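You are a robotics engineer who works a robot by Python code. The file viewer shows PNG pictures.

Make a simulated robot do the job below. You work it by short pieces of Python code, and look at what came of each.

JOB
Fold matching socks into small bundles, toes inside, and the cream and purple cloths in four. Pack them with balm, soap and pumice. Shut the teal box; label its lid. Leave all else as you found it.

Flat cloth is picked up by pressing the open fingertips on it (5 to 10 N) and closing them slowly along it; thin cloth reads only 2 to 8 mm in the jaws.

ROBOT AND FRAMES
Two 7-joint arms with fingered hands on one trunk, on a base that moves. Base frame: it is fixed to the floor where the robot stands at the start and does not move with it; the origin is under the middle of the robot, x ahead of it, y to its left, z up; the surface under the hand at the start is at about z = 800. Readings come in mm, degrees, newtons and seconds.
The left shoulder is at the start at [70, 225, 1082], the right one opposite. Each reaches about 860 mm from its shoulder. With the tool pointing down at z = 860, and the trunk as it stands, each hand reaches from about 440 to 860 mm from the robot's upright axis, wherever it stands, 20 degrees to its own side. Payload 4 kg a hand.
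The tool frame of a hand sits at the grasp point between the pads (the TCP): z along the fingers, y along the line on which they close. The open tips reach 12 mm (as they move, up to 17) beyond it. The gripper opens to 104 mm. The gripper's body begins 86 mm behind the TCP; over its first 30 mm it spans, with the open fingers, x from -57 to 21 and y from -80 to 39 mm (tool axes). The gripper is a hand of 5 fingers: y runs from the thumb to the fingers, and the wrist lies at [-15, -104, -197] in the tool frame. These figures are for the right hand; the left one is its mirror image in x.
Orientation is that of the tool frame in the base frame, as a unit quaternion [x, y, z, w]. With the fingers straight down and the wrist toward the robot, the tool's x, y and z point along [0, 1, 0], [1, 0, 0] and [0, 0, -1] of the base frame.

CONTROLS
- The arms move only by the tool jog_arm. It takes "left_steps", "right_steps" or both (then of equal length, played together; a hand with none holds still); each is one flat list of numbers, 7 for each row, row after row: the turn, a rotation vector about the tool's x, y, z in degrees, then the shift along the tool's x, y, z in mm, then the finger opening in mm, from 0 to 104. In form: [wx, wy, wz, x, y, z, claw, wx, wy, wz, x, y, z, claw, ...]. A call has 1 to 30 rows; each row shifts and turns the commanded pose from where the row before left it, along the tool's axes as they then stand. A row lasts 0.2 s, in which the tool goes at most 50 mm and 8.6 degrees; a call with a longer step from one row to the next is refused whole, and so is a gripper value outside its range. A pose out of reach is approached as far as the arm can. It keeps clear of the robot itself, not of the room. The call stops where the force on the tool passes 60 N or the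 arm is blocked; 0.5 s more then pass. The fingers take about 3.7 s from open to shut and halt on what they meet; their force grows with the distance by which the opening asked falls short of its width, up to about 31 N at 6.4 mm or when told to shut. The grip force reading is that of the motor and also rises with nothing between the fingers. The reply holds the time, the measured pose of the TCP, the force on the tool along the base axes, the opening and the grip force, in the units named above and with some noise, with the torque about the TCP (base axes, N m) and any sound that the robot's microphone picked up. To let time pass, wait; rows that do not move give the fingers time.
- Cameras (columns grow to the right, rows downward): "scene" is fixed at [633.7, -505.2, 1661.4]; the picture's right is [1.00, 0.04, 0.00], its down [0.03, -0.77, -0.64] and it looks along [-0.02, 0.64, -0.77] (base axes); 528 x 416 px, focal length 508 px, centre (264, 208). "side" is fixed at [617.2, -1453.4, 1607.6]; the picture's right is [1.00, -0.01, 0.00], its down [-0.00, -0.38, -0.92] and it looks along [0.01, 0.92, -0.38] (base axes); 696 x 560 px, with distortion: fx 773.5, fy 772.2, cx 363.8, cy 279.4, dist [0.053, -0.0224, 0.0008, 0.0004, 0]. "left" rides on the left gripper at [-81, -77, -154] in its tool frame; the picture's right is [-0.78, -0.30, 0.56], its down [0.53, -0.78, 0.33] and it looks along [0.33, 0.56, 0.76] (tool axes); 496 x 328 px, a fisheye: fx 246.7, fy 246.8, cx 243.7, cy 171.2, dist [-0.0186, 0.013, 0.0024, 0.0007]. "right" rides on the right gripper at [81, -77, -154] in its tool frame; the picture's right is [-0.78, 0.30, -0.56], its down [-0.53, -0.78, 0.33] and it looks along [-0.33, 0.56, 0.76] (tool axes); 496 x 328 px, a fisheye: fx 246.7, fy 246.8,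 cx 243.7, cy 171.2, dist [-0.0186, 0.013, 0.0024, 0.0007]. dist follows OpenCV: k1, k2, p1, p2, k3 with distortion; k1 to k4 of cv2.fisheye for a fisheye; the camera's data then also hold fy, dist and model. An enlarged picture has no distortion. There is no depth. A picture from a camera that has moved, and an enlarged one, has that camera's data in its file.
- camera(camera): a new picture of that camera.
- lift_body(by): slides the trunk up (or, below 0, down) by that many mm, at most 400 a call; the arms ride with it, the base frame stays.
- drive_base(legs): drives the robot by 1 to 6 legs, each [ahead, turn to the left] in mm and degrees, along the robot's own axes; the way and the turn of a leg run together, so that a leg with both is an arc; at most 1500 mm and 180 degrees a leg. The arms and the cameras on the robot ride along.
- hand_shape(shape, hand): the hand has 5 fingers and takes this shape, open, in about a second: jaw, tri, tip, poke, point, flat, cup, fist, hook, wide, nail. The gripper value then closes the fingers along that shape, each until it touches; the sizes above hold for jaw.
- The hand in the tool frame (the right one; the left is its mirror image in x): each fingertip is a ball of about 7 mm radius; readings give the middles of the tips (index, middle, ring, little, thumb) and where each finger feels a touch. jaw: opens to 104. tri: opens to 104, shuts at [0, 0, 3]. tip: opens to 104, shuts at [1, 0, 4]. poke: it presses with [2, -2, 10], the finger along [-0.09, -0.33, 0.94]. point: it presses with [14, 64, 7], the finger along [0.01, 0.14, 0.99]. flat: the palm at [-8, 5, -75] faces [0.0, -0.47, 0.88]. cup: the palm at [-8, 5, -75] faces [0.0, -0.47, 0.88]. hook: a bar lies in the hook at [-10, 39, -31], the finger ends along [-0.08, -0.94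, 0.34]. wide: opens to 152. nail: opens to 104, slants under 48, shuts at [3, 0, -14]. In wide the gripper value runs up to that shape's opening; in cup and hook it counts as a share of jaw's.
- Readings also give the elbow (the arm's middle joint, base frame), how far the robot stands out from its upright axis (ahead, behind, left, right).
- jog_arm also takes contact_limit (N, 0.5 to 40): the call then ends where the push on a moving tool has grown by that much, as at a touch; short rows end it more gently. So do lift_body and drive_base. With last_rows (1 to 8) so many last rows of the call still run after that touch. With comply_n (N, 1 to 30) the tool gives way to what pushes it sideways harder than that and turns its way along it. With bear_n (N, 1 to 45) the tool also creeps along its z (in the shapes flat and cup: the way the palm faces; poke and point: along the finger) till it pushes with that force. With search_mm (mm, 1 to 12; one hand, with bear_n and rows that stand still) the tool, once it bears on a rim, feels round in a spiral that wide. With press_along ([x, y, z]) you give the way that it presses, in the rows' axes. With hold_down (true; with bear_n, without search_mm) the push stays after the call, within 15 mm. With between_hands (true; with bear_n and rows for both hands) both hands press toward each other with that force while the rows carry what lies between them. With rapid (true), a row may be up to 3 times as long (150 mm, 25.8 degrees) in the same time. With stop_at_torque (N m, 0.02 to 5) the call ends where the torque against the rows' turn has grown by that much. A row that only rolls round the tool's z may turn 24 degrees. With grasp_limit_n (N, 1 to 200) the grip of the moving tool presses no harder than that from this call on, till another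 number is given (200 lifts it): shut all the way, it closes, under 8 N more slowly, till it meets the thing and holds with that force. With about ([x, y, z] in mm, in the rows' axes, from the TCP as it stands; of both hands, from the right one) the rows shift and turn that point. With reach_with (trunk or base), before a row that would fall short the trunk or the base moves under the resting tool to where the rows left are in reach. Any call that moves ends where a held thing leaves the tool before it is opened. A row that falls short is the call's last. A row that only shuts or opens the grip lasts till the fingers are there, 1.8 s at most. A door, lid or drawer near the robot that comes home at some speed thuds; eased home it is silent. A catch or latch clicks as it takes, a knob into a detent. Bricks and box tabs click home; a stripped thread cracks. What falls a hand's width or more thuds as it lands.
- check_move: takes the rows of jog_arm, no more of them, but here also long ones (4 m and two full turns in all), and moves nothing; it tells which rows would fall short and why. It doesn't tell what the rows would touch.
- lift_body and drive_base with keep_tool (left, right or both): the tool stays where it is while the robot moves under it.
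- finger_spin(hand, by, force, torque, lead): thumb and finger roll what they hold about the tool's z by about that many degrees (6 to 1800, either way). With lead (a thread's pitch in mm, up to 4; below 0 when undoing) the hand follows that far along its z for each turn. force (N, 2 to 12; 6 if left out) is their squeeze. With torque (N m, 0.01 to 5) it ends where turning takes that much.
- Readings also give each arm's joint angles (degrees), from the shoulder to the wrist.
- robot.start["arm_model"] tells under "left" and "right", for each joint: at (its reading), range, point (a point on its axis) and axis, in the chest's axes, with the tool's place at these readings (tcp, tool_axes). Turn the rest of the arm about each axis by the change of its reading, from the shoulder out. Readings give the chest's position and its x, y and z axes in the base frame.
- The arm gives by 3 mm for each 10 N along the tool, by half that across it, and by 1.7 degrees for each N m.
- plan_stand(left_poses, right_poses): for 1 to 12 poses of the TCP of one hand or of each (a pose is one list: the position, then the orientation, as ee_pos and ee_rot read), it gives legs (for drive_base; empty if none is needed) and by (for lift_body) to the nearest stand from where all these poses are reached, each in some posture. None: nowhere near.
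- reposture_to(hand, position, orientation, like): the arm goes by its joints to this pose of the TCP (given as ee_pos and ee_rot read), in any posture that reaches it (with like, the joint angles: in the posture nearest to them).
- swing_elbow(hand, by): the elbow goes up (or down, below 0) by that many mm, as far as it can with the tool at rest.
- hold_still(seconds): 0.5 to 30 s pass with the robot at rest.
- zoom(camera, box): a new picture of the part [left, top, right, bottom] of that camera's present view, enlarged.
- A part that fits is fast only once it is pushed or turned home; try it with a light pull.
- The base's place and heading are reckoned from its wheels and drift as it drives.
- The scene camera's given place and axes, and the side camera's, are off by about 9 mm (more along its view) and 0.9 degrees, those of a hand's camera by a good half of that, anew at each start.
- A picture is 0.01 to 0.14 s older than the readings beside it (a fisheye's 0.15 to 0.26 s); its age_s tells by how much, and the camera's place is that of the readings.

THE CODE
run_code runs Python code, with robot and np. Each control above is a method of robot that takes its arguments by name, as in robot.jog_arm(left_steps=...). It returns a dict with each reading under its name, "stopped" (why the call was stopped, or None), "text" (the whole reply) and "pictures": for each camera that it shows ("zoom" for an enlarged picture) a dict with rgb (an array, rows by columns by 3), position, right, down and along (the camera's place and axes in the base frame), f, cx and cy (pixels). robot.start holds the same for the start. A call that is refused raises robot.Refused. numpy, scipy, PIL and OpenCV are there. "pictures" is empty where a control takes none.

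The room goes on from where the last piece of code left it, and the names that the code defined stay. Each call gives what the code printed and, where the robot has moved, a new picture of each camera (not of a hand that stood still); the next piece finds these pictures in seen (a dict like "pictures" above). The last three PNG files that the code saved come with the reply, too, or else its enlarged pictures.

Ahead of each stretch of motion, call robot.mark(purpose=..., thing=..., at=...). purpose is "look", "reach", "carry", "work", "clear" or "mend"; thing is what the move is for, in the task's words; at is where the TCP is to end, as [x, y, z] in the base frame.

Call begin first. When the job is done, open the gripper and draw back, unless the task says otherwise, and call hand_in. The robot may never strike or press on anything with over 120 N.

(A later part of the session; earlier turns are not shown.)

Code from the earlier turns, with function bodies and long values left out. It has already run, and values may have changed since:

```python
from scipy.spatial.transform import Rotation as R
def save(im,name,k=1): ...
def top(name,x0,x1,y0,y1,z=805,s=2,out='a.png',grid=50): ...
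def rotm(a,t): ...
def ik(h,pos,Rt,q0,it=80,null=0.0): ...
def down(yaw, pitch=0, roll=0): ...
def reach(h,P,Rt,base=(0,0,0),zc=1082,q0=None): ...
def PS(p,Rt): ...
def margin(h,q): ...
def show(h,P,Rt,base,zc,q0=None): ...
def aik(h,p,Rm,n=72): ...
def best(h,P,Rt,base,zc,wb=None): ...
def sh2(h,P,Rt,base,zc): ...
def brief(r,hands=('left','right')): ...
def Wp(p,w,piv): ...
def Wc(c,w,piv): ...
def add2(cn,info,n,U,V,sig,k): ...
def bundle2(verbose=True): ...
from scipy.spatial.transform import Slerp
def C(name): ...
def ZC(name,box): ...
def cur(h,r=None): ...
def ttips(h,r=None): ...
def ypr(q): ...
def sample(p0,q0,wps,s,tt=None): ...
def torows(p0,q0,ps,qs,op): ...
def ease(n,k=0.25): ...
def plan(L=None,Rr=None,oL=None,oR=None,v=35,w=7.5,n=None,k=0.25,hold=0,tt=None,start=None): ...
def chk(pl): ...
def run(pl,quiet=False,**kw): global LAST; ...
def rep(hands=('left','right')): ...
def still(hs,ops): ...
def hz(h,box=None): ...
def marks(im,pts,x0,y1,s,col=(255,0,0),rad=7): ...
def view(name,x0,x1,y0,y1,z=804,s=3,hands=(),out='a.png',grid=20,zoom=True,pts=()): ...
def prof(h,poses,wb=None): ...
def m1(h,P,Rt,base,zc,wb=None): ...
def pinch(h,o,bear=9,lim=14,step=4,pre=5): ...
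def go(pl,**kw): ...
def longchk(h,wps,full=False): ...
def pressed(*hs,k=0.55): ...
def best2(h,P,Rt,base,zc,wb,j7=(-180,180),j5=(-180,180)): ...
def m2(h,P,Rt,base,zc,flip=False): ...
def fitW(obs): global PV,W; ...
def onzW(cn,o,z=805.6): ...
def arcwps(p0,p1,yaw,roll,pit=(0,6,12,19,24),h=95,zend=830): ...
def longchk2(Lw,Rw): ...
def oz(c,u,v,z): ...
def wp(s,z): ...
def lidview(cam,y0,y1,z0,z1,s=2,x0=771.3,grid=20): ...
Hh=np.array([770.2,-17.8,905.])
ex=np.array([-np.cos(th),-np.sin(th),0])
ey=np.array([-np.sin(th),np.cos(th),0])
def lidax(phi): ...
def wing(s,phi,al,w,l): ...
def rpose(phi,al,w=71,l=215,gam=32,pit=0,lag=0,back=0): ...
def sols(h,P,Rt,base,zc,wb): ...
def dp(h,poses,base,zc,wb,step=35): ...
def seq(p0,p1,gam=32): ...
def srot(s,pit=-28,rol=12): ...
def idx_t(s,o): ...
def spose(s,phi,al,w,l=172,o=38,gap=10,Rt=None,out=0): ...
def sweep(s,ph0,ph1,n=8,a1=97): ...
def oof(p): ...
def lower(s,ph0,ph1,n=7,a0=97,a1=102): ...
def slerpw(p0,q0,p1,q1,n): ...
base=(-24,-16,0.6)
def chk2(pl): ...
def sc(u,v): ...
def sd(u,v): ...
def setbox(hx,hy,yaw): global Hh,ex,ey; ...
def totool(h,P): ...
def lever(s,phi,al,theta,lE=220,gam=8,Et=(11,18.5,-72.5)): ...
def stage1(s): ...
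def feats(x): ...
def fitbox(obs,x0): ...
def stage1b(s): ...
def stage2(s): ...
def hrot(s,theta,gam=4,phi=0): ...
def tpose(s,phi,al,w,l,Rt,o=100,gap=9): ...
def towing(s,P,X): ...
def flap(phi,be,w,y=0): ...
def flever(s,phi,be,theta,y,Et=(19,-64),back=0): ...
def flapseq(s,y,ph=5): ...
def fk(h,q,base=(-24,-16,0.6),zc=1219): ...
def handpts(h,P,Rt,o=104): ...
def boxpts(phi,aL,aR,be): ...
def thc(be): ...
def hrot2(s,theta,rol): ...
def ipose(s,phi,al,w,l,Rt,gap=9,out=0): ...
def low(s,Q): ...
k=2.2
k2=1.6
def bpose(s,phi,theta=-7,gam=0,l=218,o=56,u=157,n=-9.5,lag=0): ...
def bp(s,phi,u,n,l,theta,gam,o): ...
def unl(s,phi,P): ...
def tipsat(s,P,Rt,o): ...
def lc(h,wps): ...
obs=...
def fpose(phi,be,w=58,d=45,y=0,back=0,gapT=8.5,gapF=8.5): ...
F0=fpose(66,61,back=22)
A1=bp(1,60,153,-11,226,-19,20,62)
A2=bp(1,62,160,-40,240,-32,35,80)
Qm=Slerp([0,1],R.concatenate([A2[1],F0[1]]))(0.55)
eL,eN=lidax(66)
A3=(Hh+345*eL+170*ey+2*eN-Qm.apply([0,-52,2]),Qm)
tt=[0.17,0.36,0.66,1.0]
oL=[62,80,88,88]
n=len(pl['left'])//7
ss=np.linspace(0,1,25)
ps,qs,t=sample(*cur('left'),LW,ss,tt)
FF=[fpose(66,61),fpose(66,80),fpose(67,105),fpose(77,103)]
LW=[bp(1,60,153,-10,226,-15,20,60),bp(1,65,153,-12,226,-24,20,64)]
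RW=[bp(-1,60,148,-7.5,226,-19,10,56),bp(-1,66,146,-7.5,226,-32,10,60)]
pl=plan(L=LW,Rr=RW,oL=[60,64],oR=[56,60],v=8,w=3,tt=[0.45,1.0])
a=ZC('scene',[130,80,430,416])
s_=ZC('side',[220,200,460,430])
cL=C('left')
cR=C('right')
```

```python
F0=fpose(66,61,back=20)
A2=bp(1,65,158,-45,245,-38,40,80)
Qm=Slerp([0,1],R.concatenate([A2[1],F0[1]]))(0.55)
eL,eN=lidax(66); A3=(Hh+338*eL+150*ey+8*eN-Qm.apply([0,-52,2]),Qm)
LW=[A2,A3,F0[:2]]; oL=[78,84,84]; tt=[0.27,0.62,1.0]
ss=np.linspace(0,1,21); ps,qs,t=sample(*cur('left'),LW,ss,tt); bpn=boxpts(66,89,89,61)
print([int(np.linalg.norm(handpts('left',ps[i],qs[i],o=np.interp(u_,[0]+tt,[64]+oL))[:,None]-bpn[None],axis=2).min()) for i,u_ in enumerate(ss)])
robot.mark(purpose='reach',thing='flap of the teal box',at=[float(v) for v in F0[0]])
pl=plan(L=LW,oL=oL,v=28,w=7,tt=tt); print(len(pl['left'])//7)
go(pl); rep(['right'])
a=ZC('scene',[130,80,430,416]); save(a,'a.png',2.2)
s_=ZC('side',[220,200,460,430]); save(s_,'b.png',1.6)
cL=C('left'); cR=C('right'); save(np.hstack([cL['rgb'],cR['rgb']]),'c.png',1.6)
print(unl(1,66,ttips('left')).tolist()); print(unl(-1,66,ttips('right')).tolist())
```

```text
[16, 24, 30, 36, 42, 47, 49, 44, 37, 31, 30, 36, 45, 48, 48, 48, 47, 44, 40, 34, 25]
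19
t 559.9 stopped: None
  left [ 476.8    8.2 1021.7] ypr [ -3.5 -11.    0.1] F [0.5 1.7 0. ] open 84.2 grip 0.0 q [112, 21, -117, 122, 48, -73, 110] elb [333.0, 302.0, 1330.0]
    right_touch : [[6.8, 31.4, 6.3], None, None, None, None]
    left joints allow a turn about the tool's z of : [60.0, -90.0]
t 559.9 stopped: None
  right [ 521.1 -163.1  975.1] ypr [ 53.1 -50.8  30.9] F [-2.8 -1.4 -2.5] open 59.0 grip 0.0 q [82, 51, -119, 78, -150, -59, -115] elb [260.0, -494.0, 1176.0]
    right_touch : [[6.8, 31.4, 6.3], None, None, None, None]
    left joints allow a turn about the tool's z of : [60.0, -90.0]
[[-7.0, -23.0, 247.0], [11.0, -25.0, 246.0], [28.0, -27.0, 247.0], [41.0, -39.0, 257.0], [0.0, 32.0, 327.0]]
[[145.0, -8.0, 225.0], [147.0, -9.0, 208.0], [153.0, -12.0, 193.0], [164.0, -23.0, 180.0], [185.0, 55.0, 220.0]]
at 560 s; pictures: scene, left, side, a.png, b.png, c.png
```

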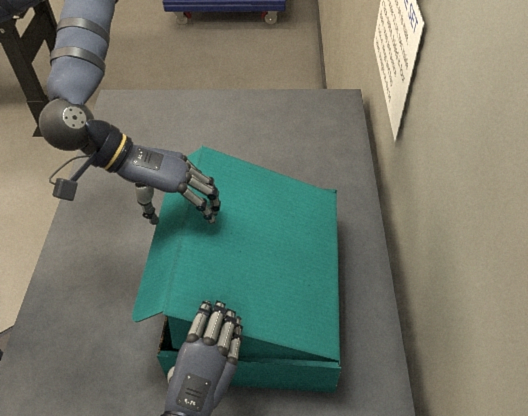

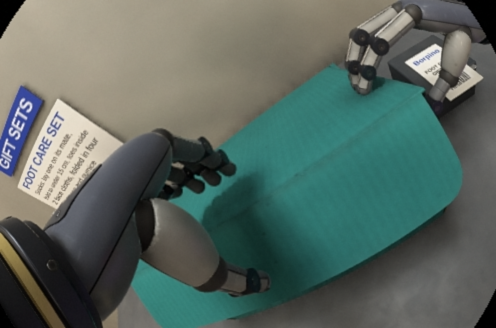

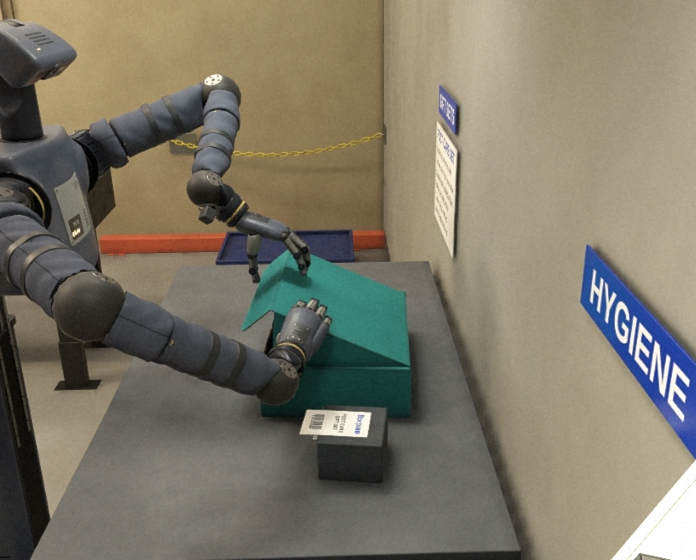

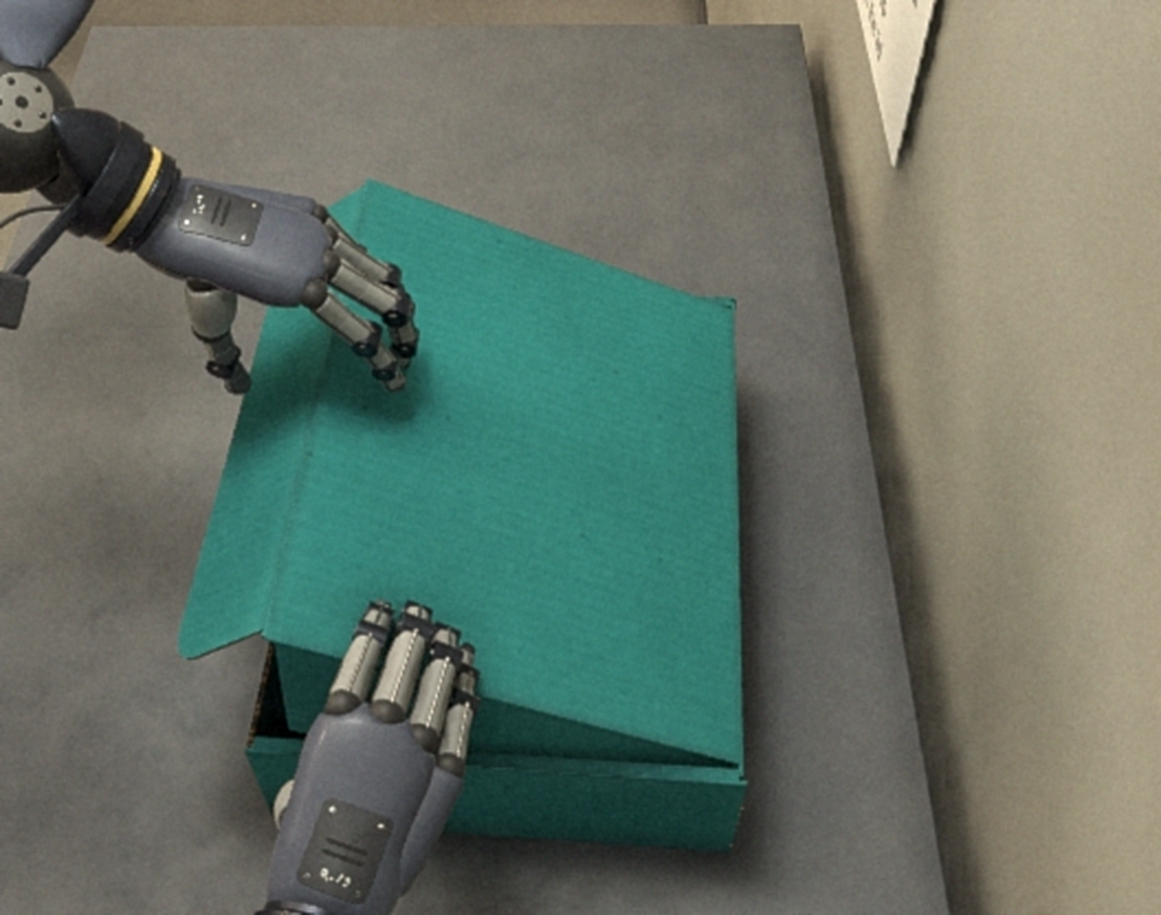

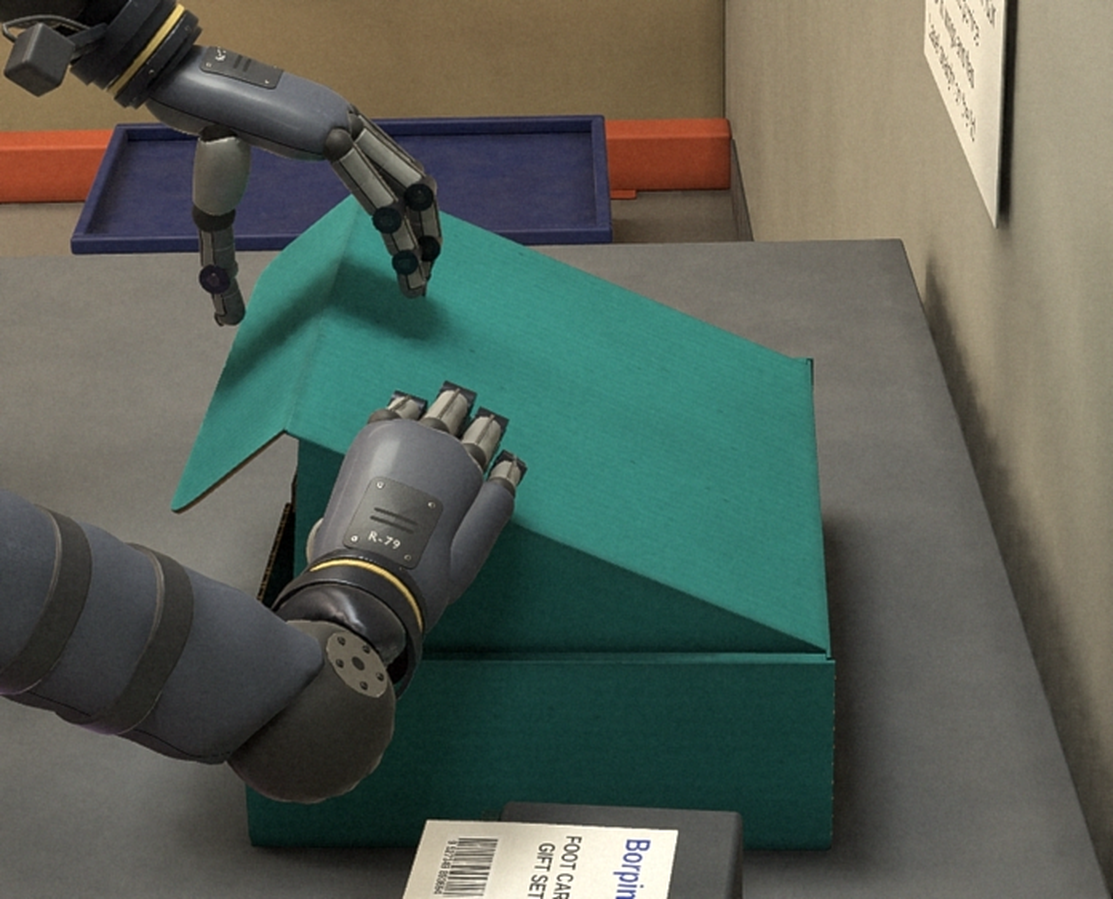

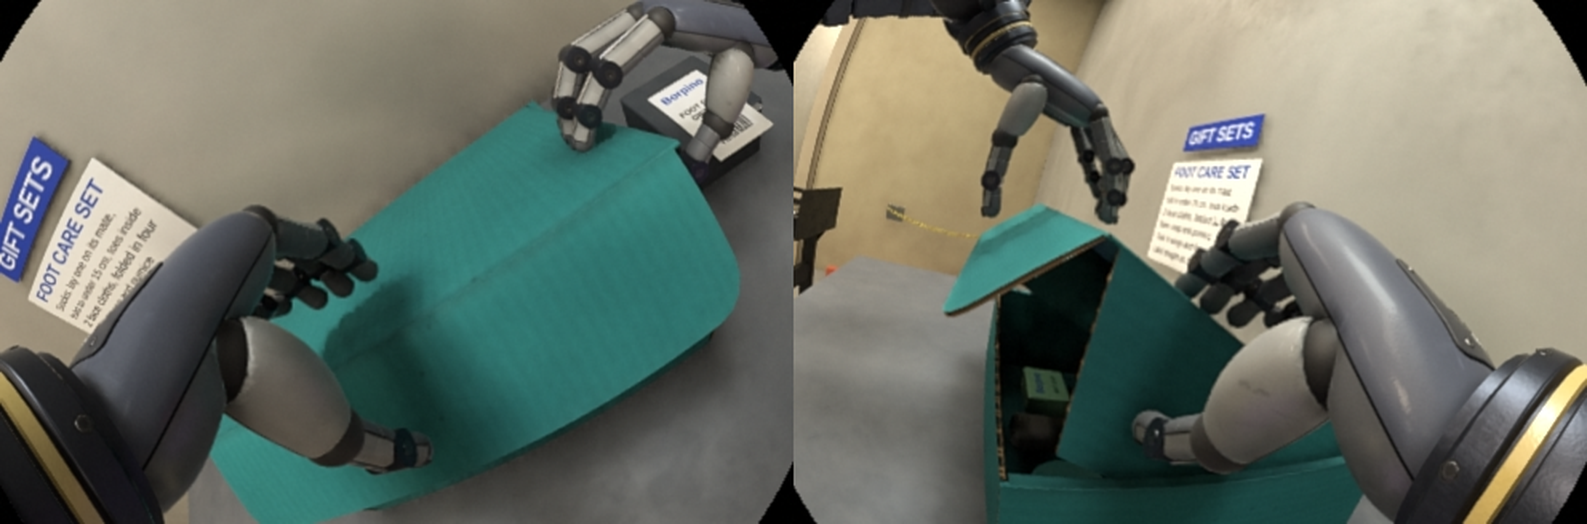

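```python
FF=[fpose(66.5,62,w=57),fpose(67.3,76,w=57),fpose(68,90,w=57)]
print([round(f[2],1) for f in FF])
robot.mark(purpose='work',thing='flap of the teal box',at=[float(v) for v in FF[-1][0]])
pl=plan(L=[f[:2] for f in FF],oL=[f[2]+1 for f in FF],v=5,w=2,tt=[0.36,0.68,1.0],hold=1); print(len(pl['left'])//7)
go(pl); rep(['right'])
a=ZC('scene',[130,80,430,416]); save(a,'a.png',2.2)
s_=ZC('side',[220,200,460,430]); save(s_,'b.png',1.6)
cL=C('left'); cR=C('right'); save(np.hstack([cL['rgb'],cR['rgb']]),'c.png',1.6)
print(unl(1,68,ttips('left')).tolist()); print(unl(-1,68,ttips('right')).tolist())
```

```text
[np.float64(81.4), np.float64(76.1), np.float64(69.6)]
18
t 564.0 stopped: None
  left [487.1   8.1 983.8] ypr [ -3.  -28.6  -0.1] F [-1.8  0.7  3.4] open 69.1 grip 1.0 q [103, 16, -126, 125, 20, -88, 126] elb [356.0, 276.0, 1280.0]
    left_touch : [[-5.7, 36.1, 8.0], None, None, None, [0.0, -37.8, 8.1]]
    left joints allow a turn about the tool's z of : [240.0, -70.0]
t 564.0 stopped: None
  right [ 520.4 -163.1  974.8] ypr [ 53.3 -50.6  30.7] F [-3.7 -1.8 -3.9] open 59.0 grip 0.1 q [82, 51, -119, 78, -150, -59, -115] elb [260.0, -494.0, 1177.0]
    left_touch : [[-5.7, 36.1, 8.0], None, None, None, [0.0, -37.8, 8.1]]
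    left joints allow a turn about the tool's z of : [240.0, -70.0]
[[-6.0, -7.0, 236.0], [12.0, -7.0, 235.0], [28.0, -6.0, 241.0], [44.0, -16.0, 249.0], [-0.0, 57.0, 288.0]]
[[145.0, -15.0, 225.0], [147.0, -16.0, 208.0], [153.0, -18.0, 193.0], [164.0, -29.0, 180.0], [185.0, 48.0, 222.0]]
at 564 s; pictures: scene, left, side, a.png, b.png, c.png
```

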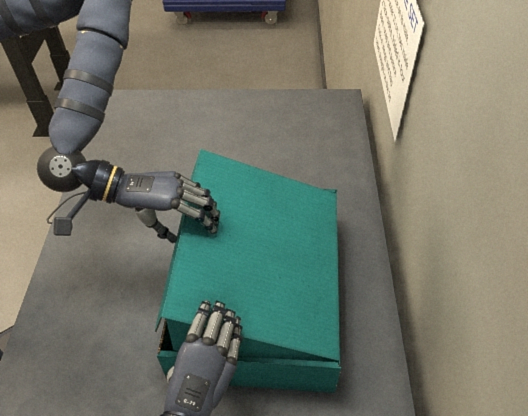

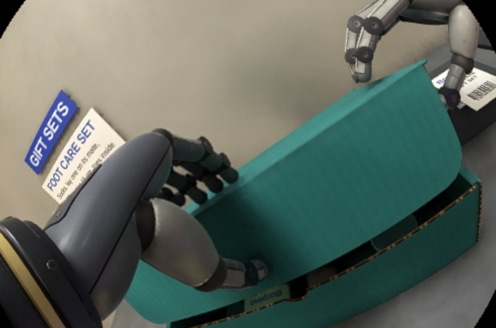

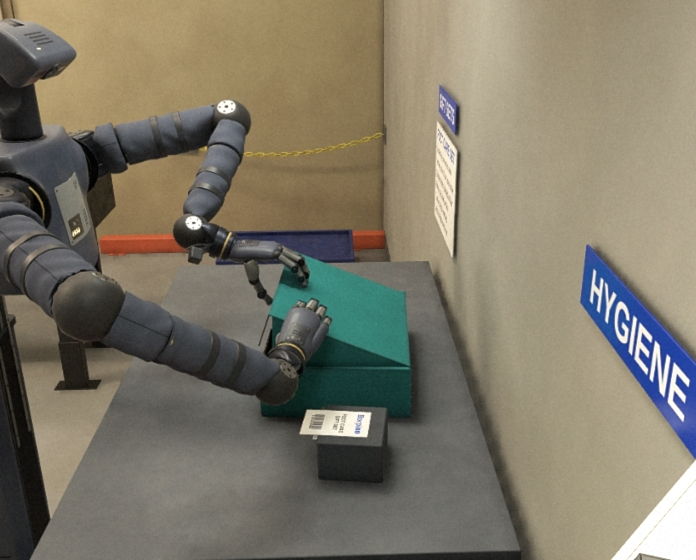

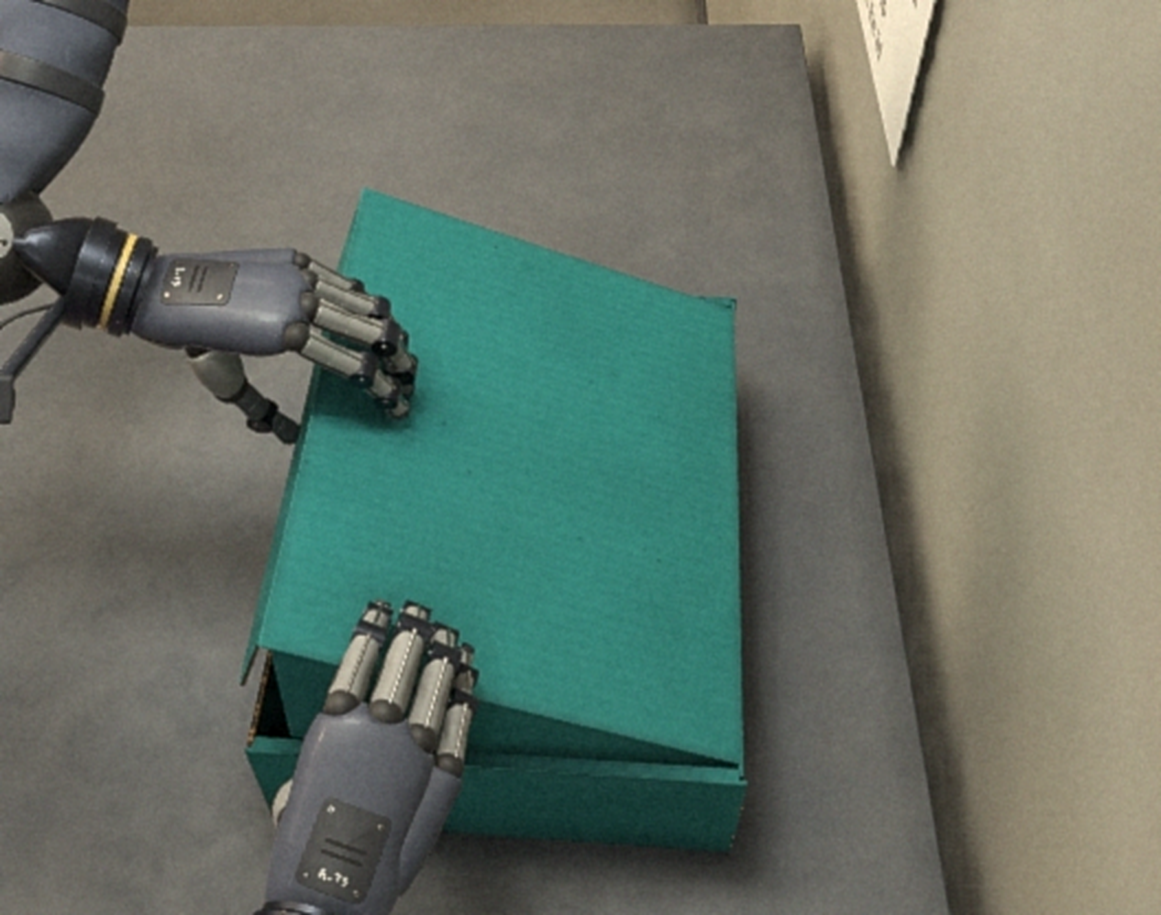

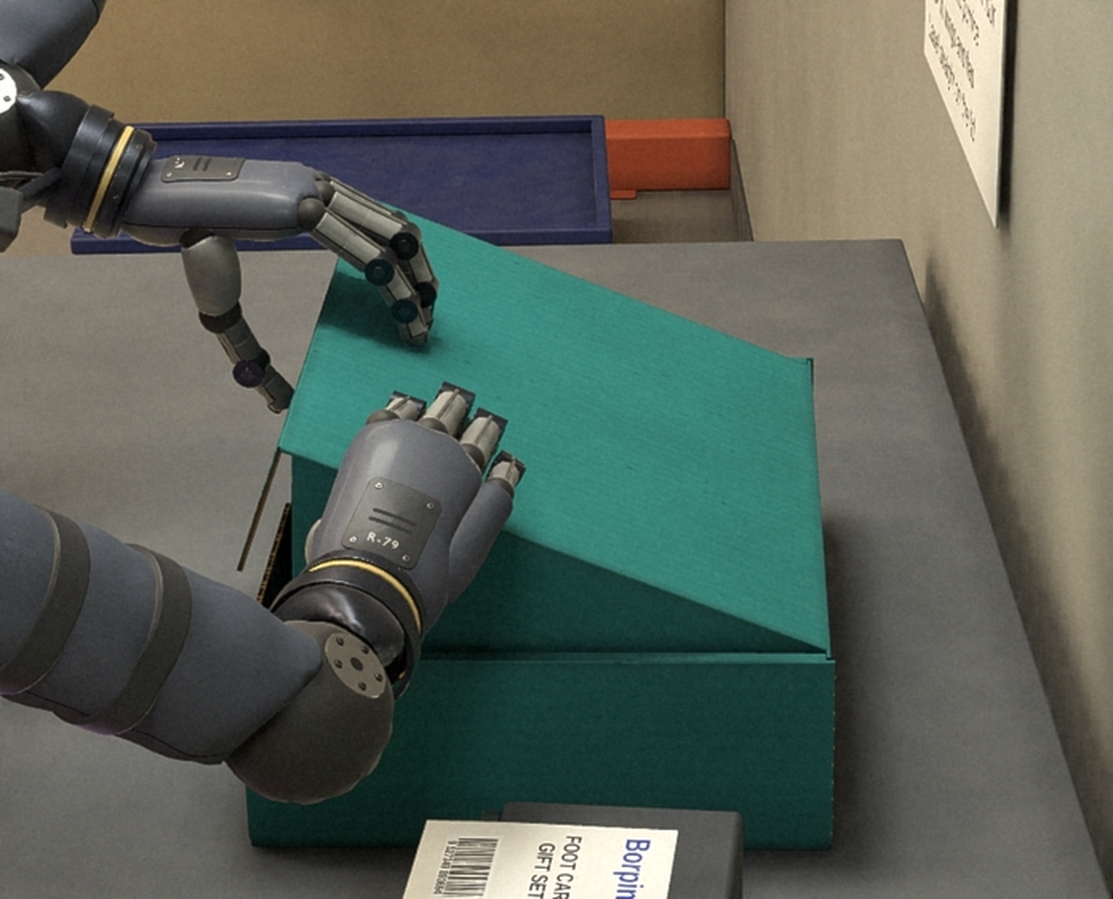

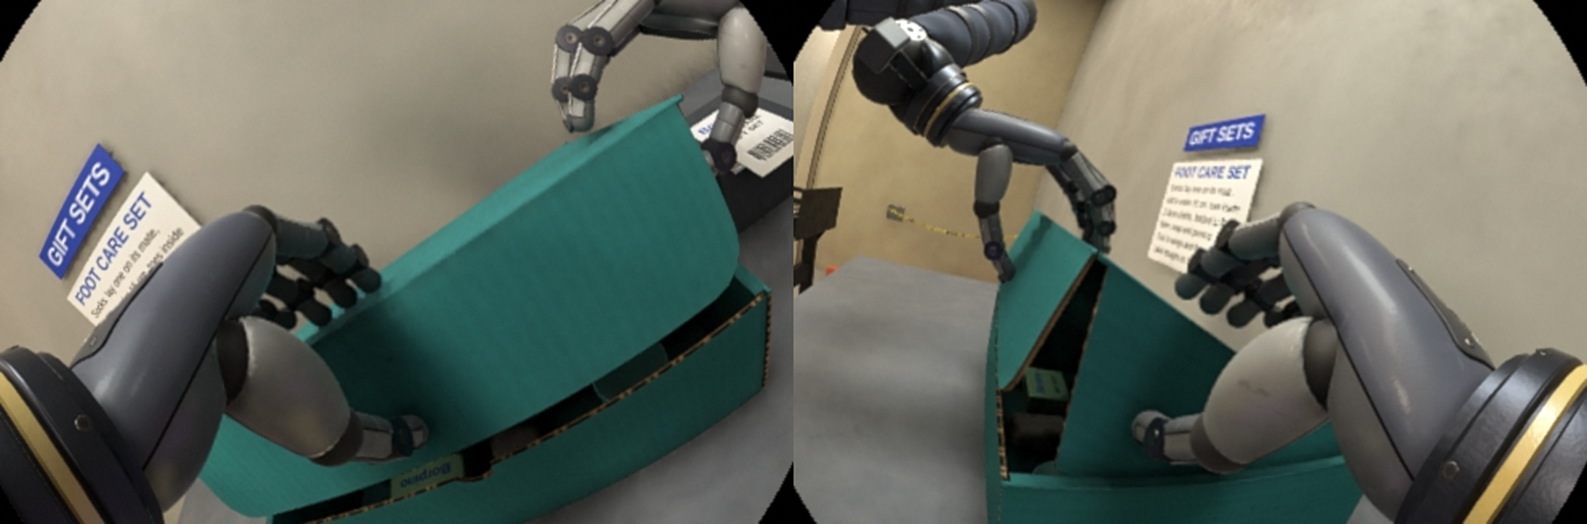

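```python
FF=[fpose(69.5,100,w=57),fpose(72.5,105,w=57)]
print([round(f[2],1) for f in FF])
longchk('left',[f[:2] for f in FF]+[fpose(77,103,w=57)[:2]])
robot.mark(purpose='work',thing='flap of the teal box',at=[float(v) for v in FF[-1][0]])
pl=plan(L=[f[:2] for f in FF],oL=[f[2]+1 for f in FF],v=4,w=1.6,tt=[0.5,1.0],hold=1); print(len(pl['left'])//7)
go(pl); rep(['right'])
a=ZC('scene',[130,80,430,416]); save(a,'a.png',2.2)
s_=ZC('side',[220,280,340,400]); save(s_,'b.png',1.4)
cL=C('left'); cR=C('right'); save(np.hstack([cL['rgb'],cR['rgb']]),'c.png',1.6)
print(unl(1,72.5,ttips('left')).tolist(),ttips('left').round(0).tolist())
```

```text
[np.float64(64.1), np.float64(61.2)]
left every row is in reach

13
t 567.1 stopped: None
  left [489.5   8.3 959.7] ypr [ -2.8 -42.    0.2] F [-2.3 -0.2  3. ] open 64.4 grip 0.0 q [90, 14, -128, 121, -2, -101, 126] elb [362.0, 269.0, 1207.0]
    left_touch : [None, None, None, None, [-0.1, -35.1, 7.9]]
    left joints allow a turn about the tool's z of : [110.0, -50.0]
t 567.1 stopped: None
  right [ 520.4 -163.1  974.7] ypr [ 53.2 -50.7  30.8] F [-4.3 -2.1 -2.4] open 59.0 grip 0.0 q [81, 51, -118, 78, -151, -59, -115] elb [259.0, -494.0, 1175.0]
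    left_touch : [None, None, None, None, [-0.1, -35.1, 7.9]]
    left joints allow a turn about the tool's z of : [110.0, -50.0]
[[-5.0, -7.0, 233.0], [12.0, -7.0, 233.0], [29.0, -10.0, 236.0], [43.0, -18.0, 247.0], [1.0, 60.0, 273.0]] [[520.0, 1.0, 982.0], [520.0, 18.0, 982.0], [520.0, 35.0, 986.0], [513.0, 49.0, 996.0], [462.0, 10.0, 930.0]]
at 567 s; pictures: scene, left, side, a.png, b.png, c.png
```

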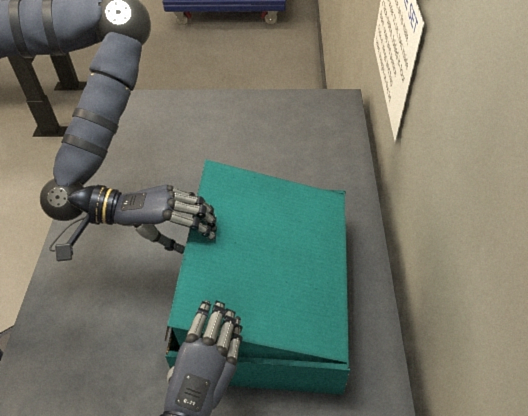

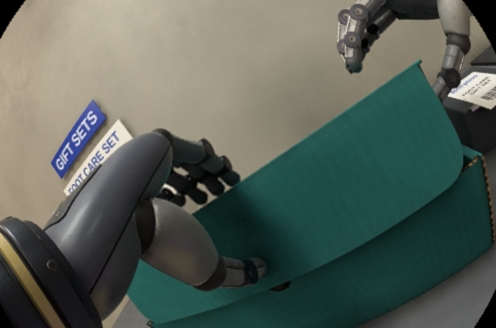

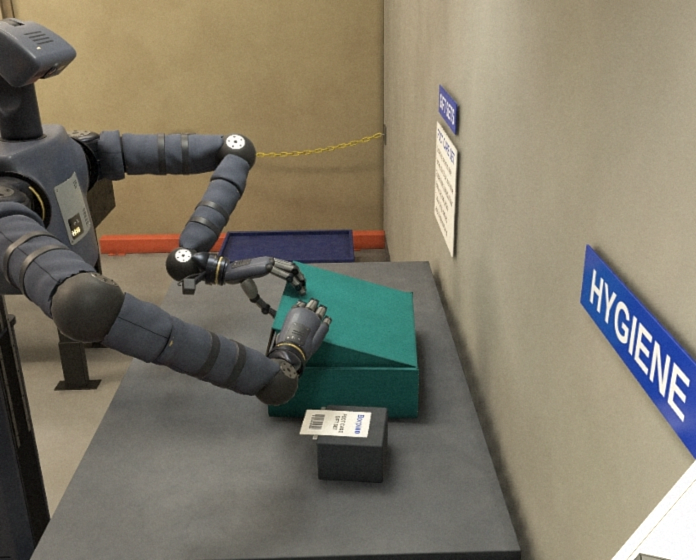

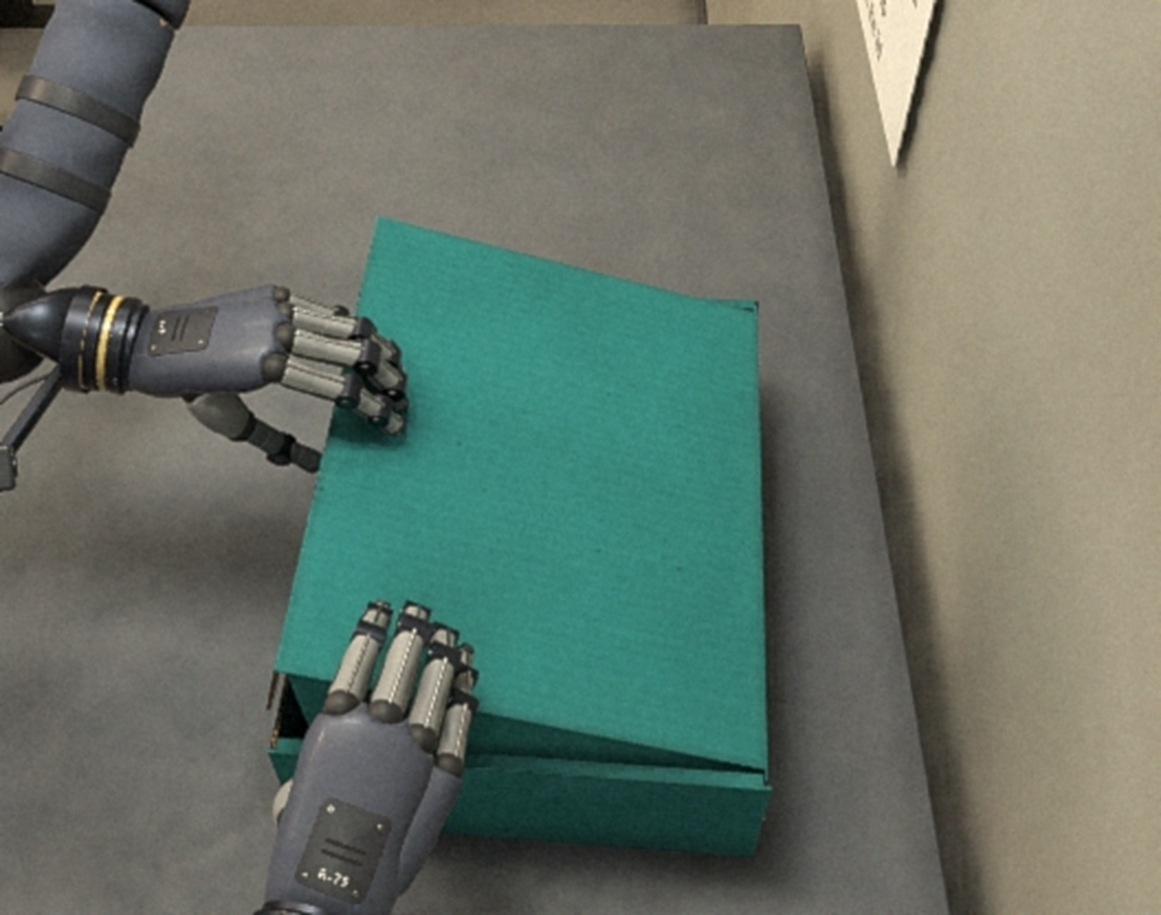

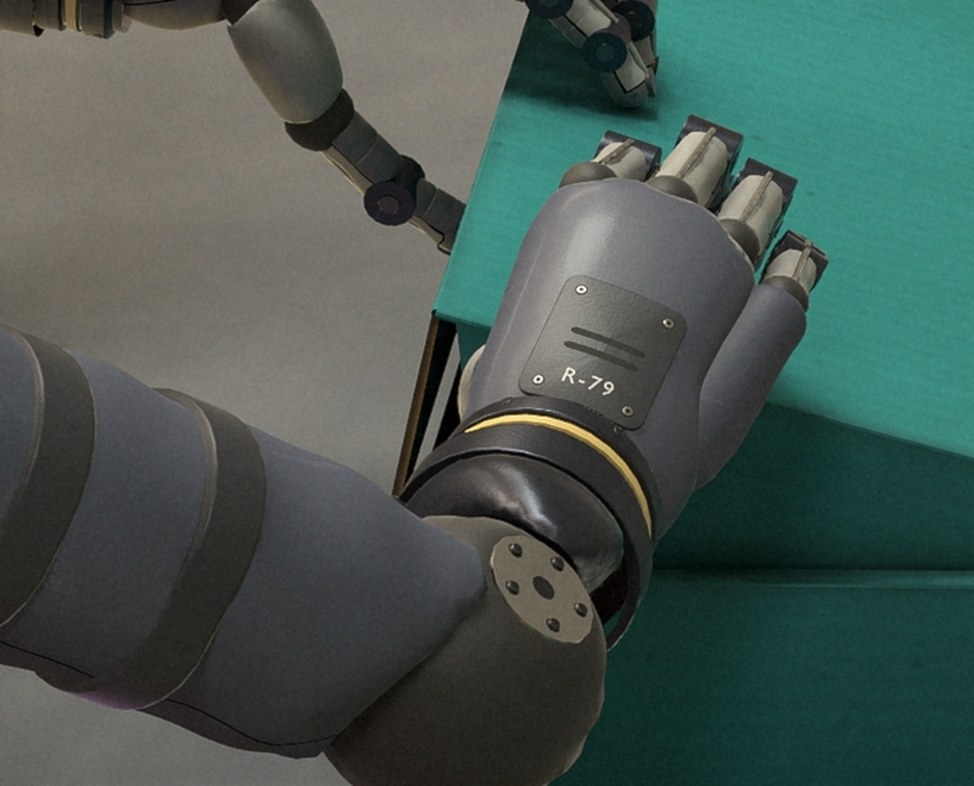

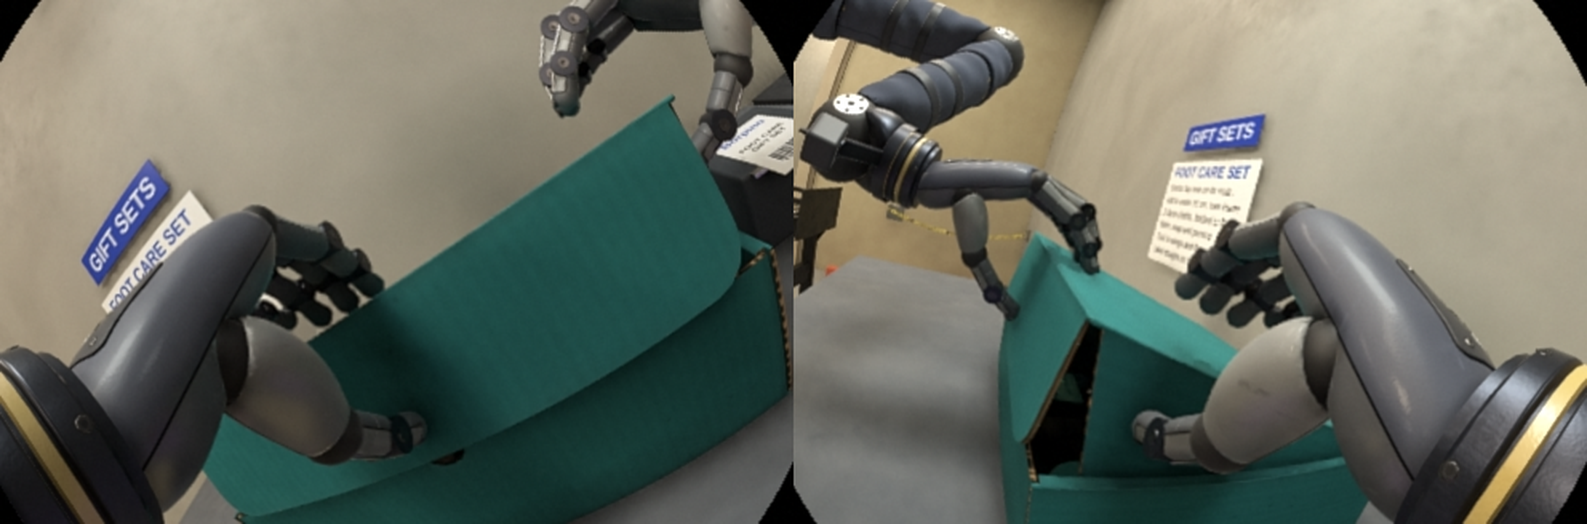

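```python
s_=ZC('side',[220,200,460,430]); save(s_,'b.png',1.6)
zr=ZC('right',[90,150,260,328]); save(zr,'d.png',2)
obs=[(a,269/k,752/k,'frt'),(a,754/k,855/k,'brb'),(a,771/k,789/k,'hR'),(a,275/k,672/k,'cR'),(a,379/k,218/k,'cL'),
(cL,672/1.6,97/1.6,'cR'),(cL,773/1.6,250/1.6,'frt'),(cR,(1088-793.6)/1.6,320/1.6,'cR'),(cR,(1038-793.6)/1.6,233/1.6,'cL'),(cR,(1030-793.6)/1.6,487/1.6,'frt'),(cR,(1013-793.6)/1.6,432/1.6,'fR'),(cL,683/1.6,322/1.6,'fR')]
X=fitbox(obs,np.array([755,-5,-3.2,73,89,89,90,0,0.]))
ph=X[3]+X[7]
print(unl(1,ph,ttips('left')).tolist(),unl(-1,ph,ttips('right')).tolist())
```

```text
[757.   -7.   -3.7  74.2  89.   89.   88.8   1.9   0.6] res [ 1.3  0.5  1.7  2.8  1.1  4.2  1.3  1.7  1.4  2.3  1.  16. ]
[[-8.0, -18.0, 248.0], [10.0, -18.0, 249.0], [26.0, -21.0, 252.0], [40.0, -29.0, 262.0], [-2.0, 47.0, 293.0]] [[147.0, -43.0, 236.0], [149.0, -41.0, 219.0], [155.0, -41.0, 204.0], [166.0, -50.0, 189.0], [188.0, 20.0, 242.0]]
at 567 s; pictures: b.png, d.png
```

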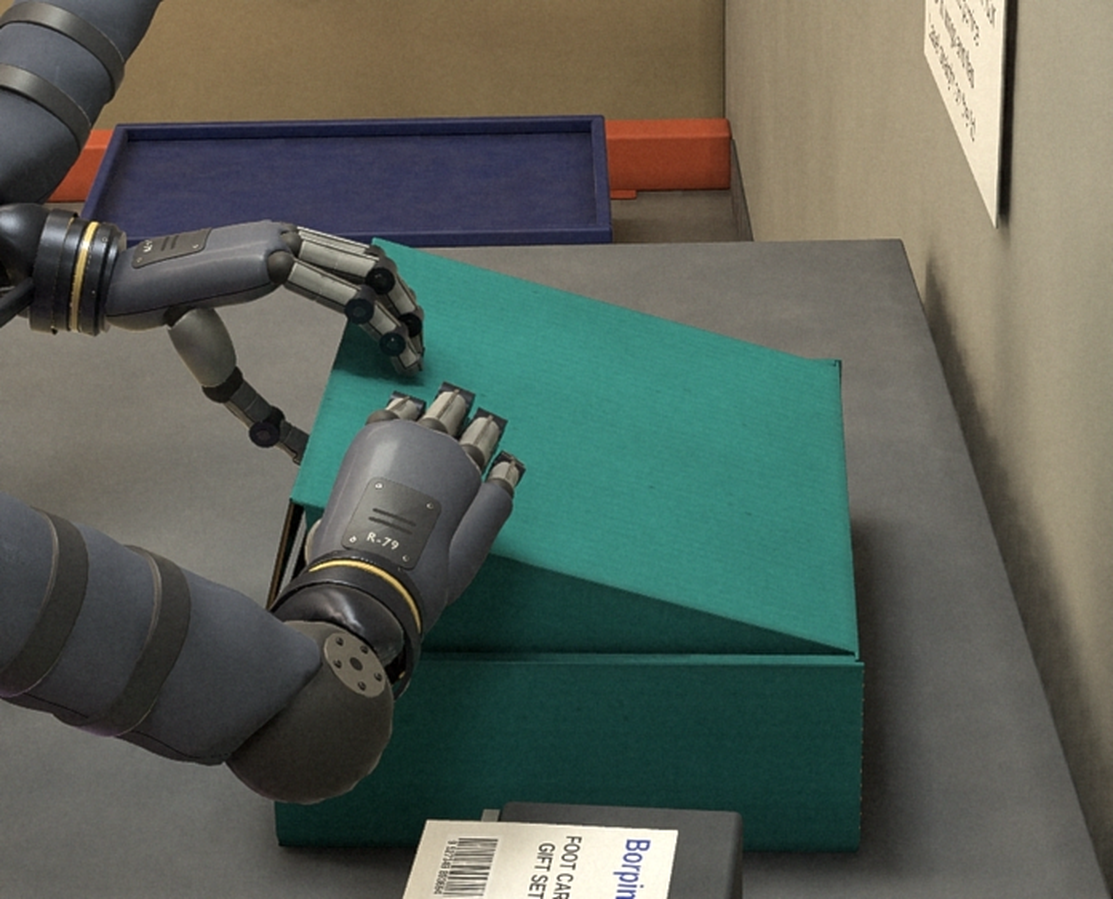

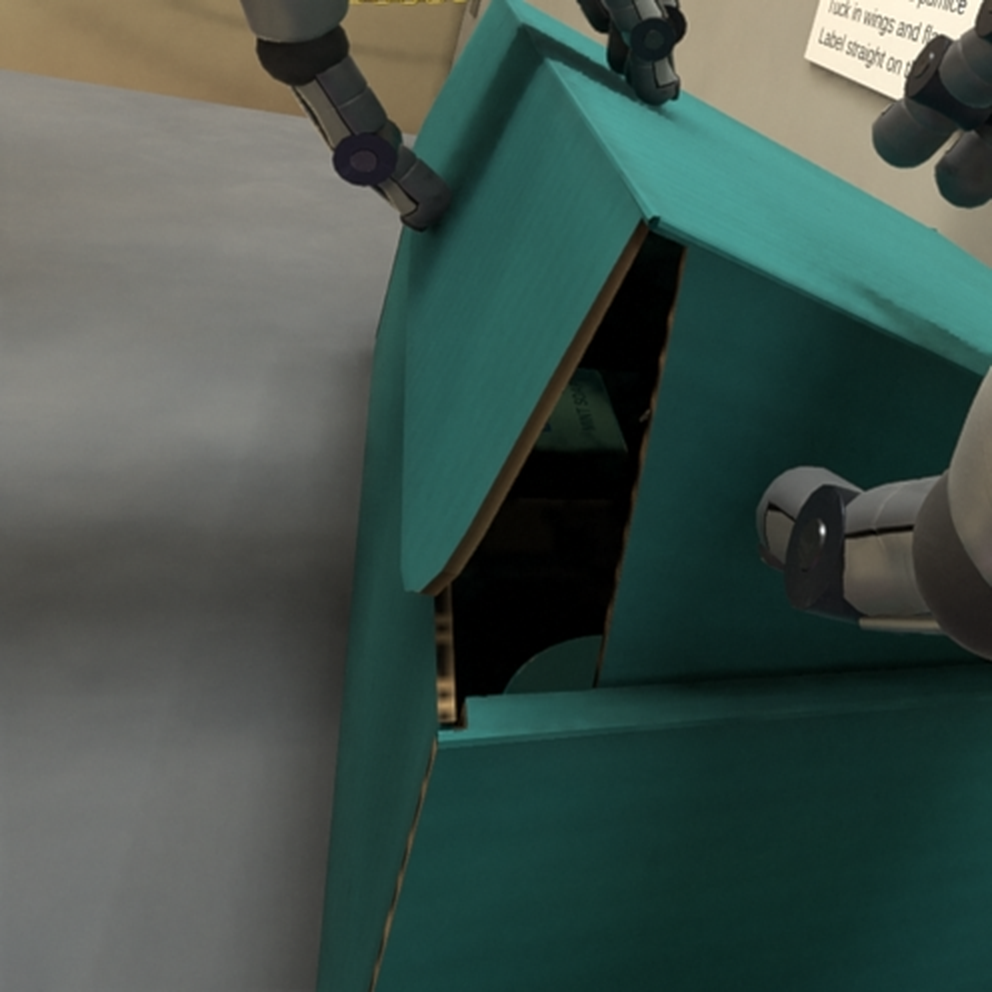

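```python
obs=[(a,269/k,752/k,'frt'),(a,754/k,855/k,'brb'),(a,771/k,789/k,'hR'),(a,275/k,672/k,'cR'),(a,379/k,218/k,'cL'),
(s_,277/k2,845/k2,'frb'),(s_,859/k2,850/k2,'brb'),(s_,863/k2,662/k2,'hR'),(s_,291/k2,500/k2,'cR'),(s_,374/k2,239/k2,'cL'),
(cL,672/1.6,97/1.6,'cR'),(cL,773/1.6,250/1.6,'frt'),(zr,655/2,219/2,'cR'),(zr,438/2,737/2,'frt'),(zr,409/2,560/2,'fR')]
X=fitbox(obs,np.array([755,-5,-3.2,73,89,89,90.]))
ph=X[3]
print(unl(1,ph,ttips('left')).tolist(),unl(-1,ph,ttips('right')).tolist())
E,ef,no=flap(ph,X[6],75); print('tip',(E-Hh)@ex,E[2]); Tt=ttips('left')[4]; C0=flap(ph,X[6],0)[0]; print('thumb w',(Tt-C0)@ef,'gap',(Tt-C0)@no)
```

```text
[751.   -3.8  -2.7  73.8  89.   89.   89.4] res [1.1 3.8 2.4 3.3 2.5 0.2 1.4 2.5 1.4 2.2 3.2 1.  2.3 2.4 3. ]
[[-6.0, -9.0, 243.0], [11.0, -9.0, 244.0], [27.0, -13.0, 246.0], [42.0, -20.0, 256.0], [-0.0, 57.0, 285.0]] [[146.0, -34.0, 234.0], [148.0, -33.0, 217.0], [154.0, -34.0, 202.0], [166.0, -43.0, 188.0], [187.0, 29.0, 238.0]]
tip 290.5051210619132 911.4588542423036
thumb w 56.97560452822189 gap 4.648750364042008
at 567 s; pictures: none, as the robot has not moved
```

```python
setbox(754.8,-6.5,-3.5)
print(unl(1,73.7,ttips('left')).tolist())
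FF=[fpose(71.8,92,w=53.5,d=33,y=0,gapF=7.5),fpose(71,98,w=52,d=33,gapF=7.5),fpose(70.5,104,w=51,d=33,gapF=7.5)]
print([(f[0].round(0).tolist(),round(f[2],1),ypr(f[1]).tolist()) for f in FF])
longchk('left',[f[:2] for f in FF]+[fpose(77,103,w=51,d=33)[:2]])
robot.mark(purpose='work',thing='flap of the teal box',at=[float(v) for v in FF[-1][0]])
pl=plan(L=[f[:2] for f in FF],oL=[f[2] for f in FF],v=3,w=1.2,tt=[0.4,0.7,1.0],hold=1); print(len(pl['left'])//7)
go(pl)
a=ZC('scene',[130,80,430,416]); save(a,'a.png',2.2)
zr=ZC('right',[90,150,260,328]); save(zr,'d.png',2)
print(unl(1,70.5,ttips('left')).tolist(),ttips('left').round(0).tolist())
```

```text
[[-7.0, -8.0, 247.0], [10.0, -8.0, 248.0], [27.0, -11.0, 250.0], [41.0, -19.0, 261.0], [-2.0, 58.0, 289.0]]
[([493.0, 9.0, 969.0], np.float64(58.0), [-3.5, -38.9, 0.0]), ([497.0, 9.0, 972.0], np.float64(54.2), [-3.5, -41.4, -0.0]), ([500.0, 9.0, 974.0], np.float64(50.7), [-3.5, -44.4, 0.0])]
left every row is in reach

12
t 569.7 stopped: None
  left [499.5   8.1 973.9] ypr [ -3.8 -44.4   0.2] F [-3.   0.2  1.3] open 51.8 grip 0.0 q [89, 17, -126, 122, -6, -100, 122] elb [359.0, 284.0, 1201.0]
    left_touch : [None, None, None, None, [0.9, -33.0, 8.8]]
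    left joints allow a turn about the tool's z of : [110.0, -30.0]
[[-7.0, -8.0, 246.0], [10.0, -8.0, 246.0], [26.0, -9.0, 250.0], [40.0, -17.0, 260.0], [-0.0, 53.0, 277.0]] [[526.0, 0.0, 995.0], [526.0, 17.0, 995.0], [524.0, 34.0, 997.0], [518.0, 48.0, 1007.0], [477.0, 10.0, 947.0]]
at 570 s; pictures: scene, left, side, a.png, d.png
```

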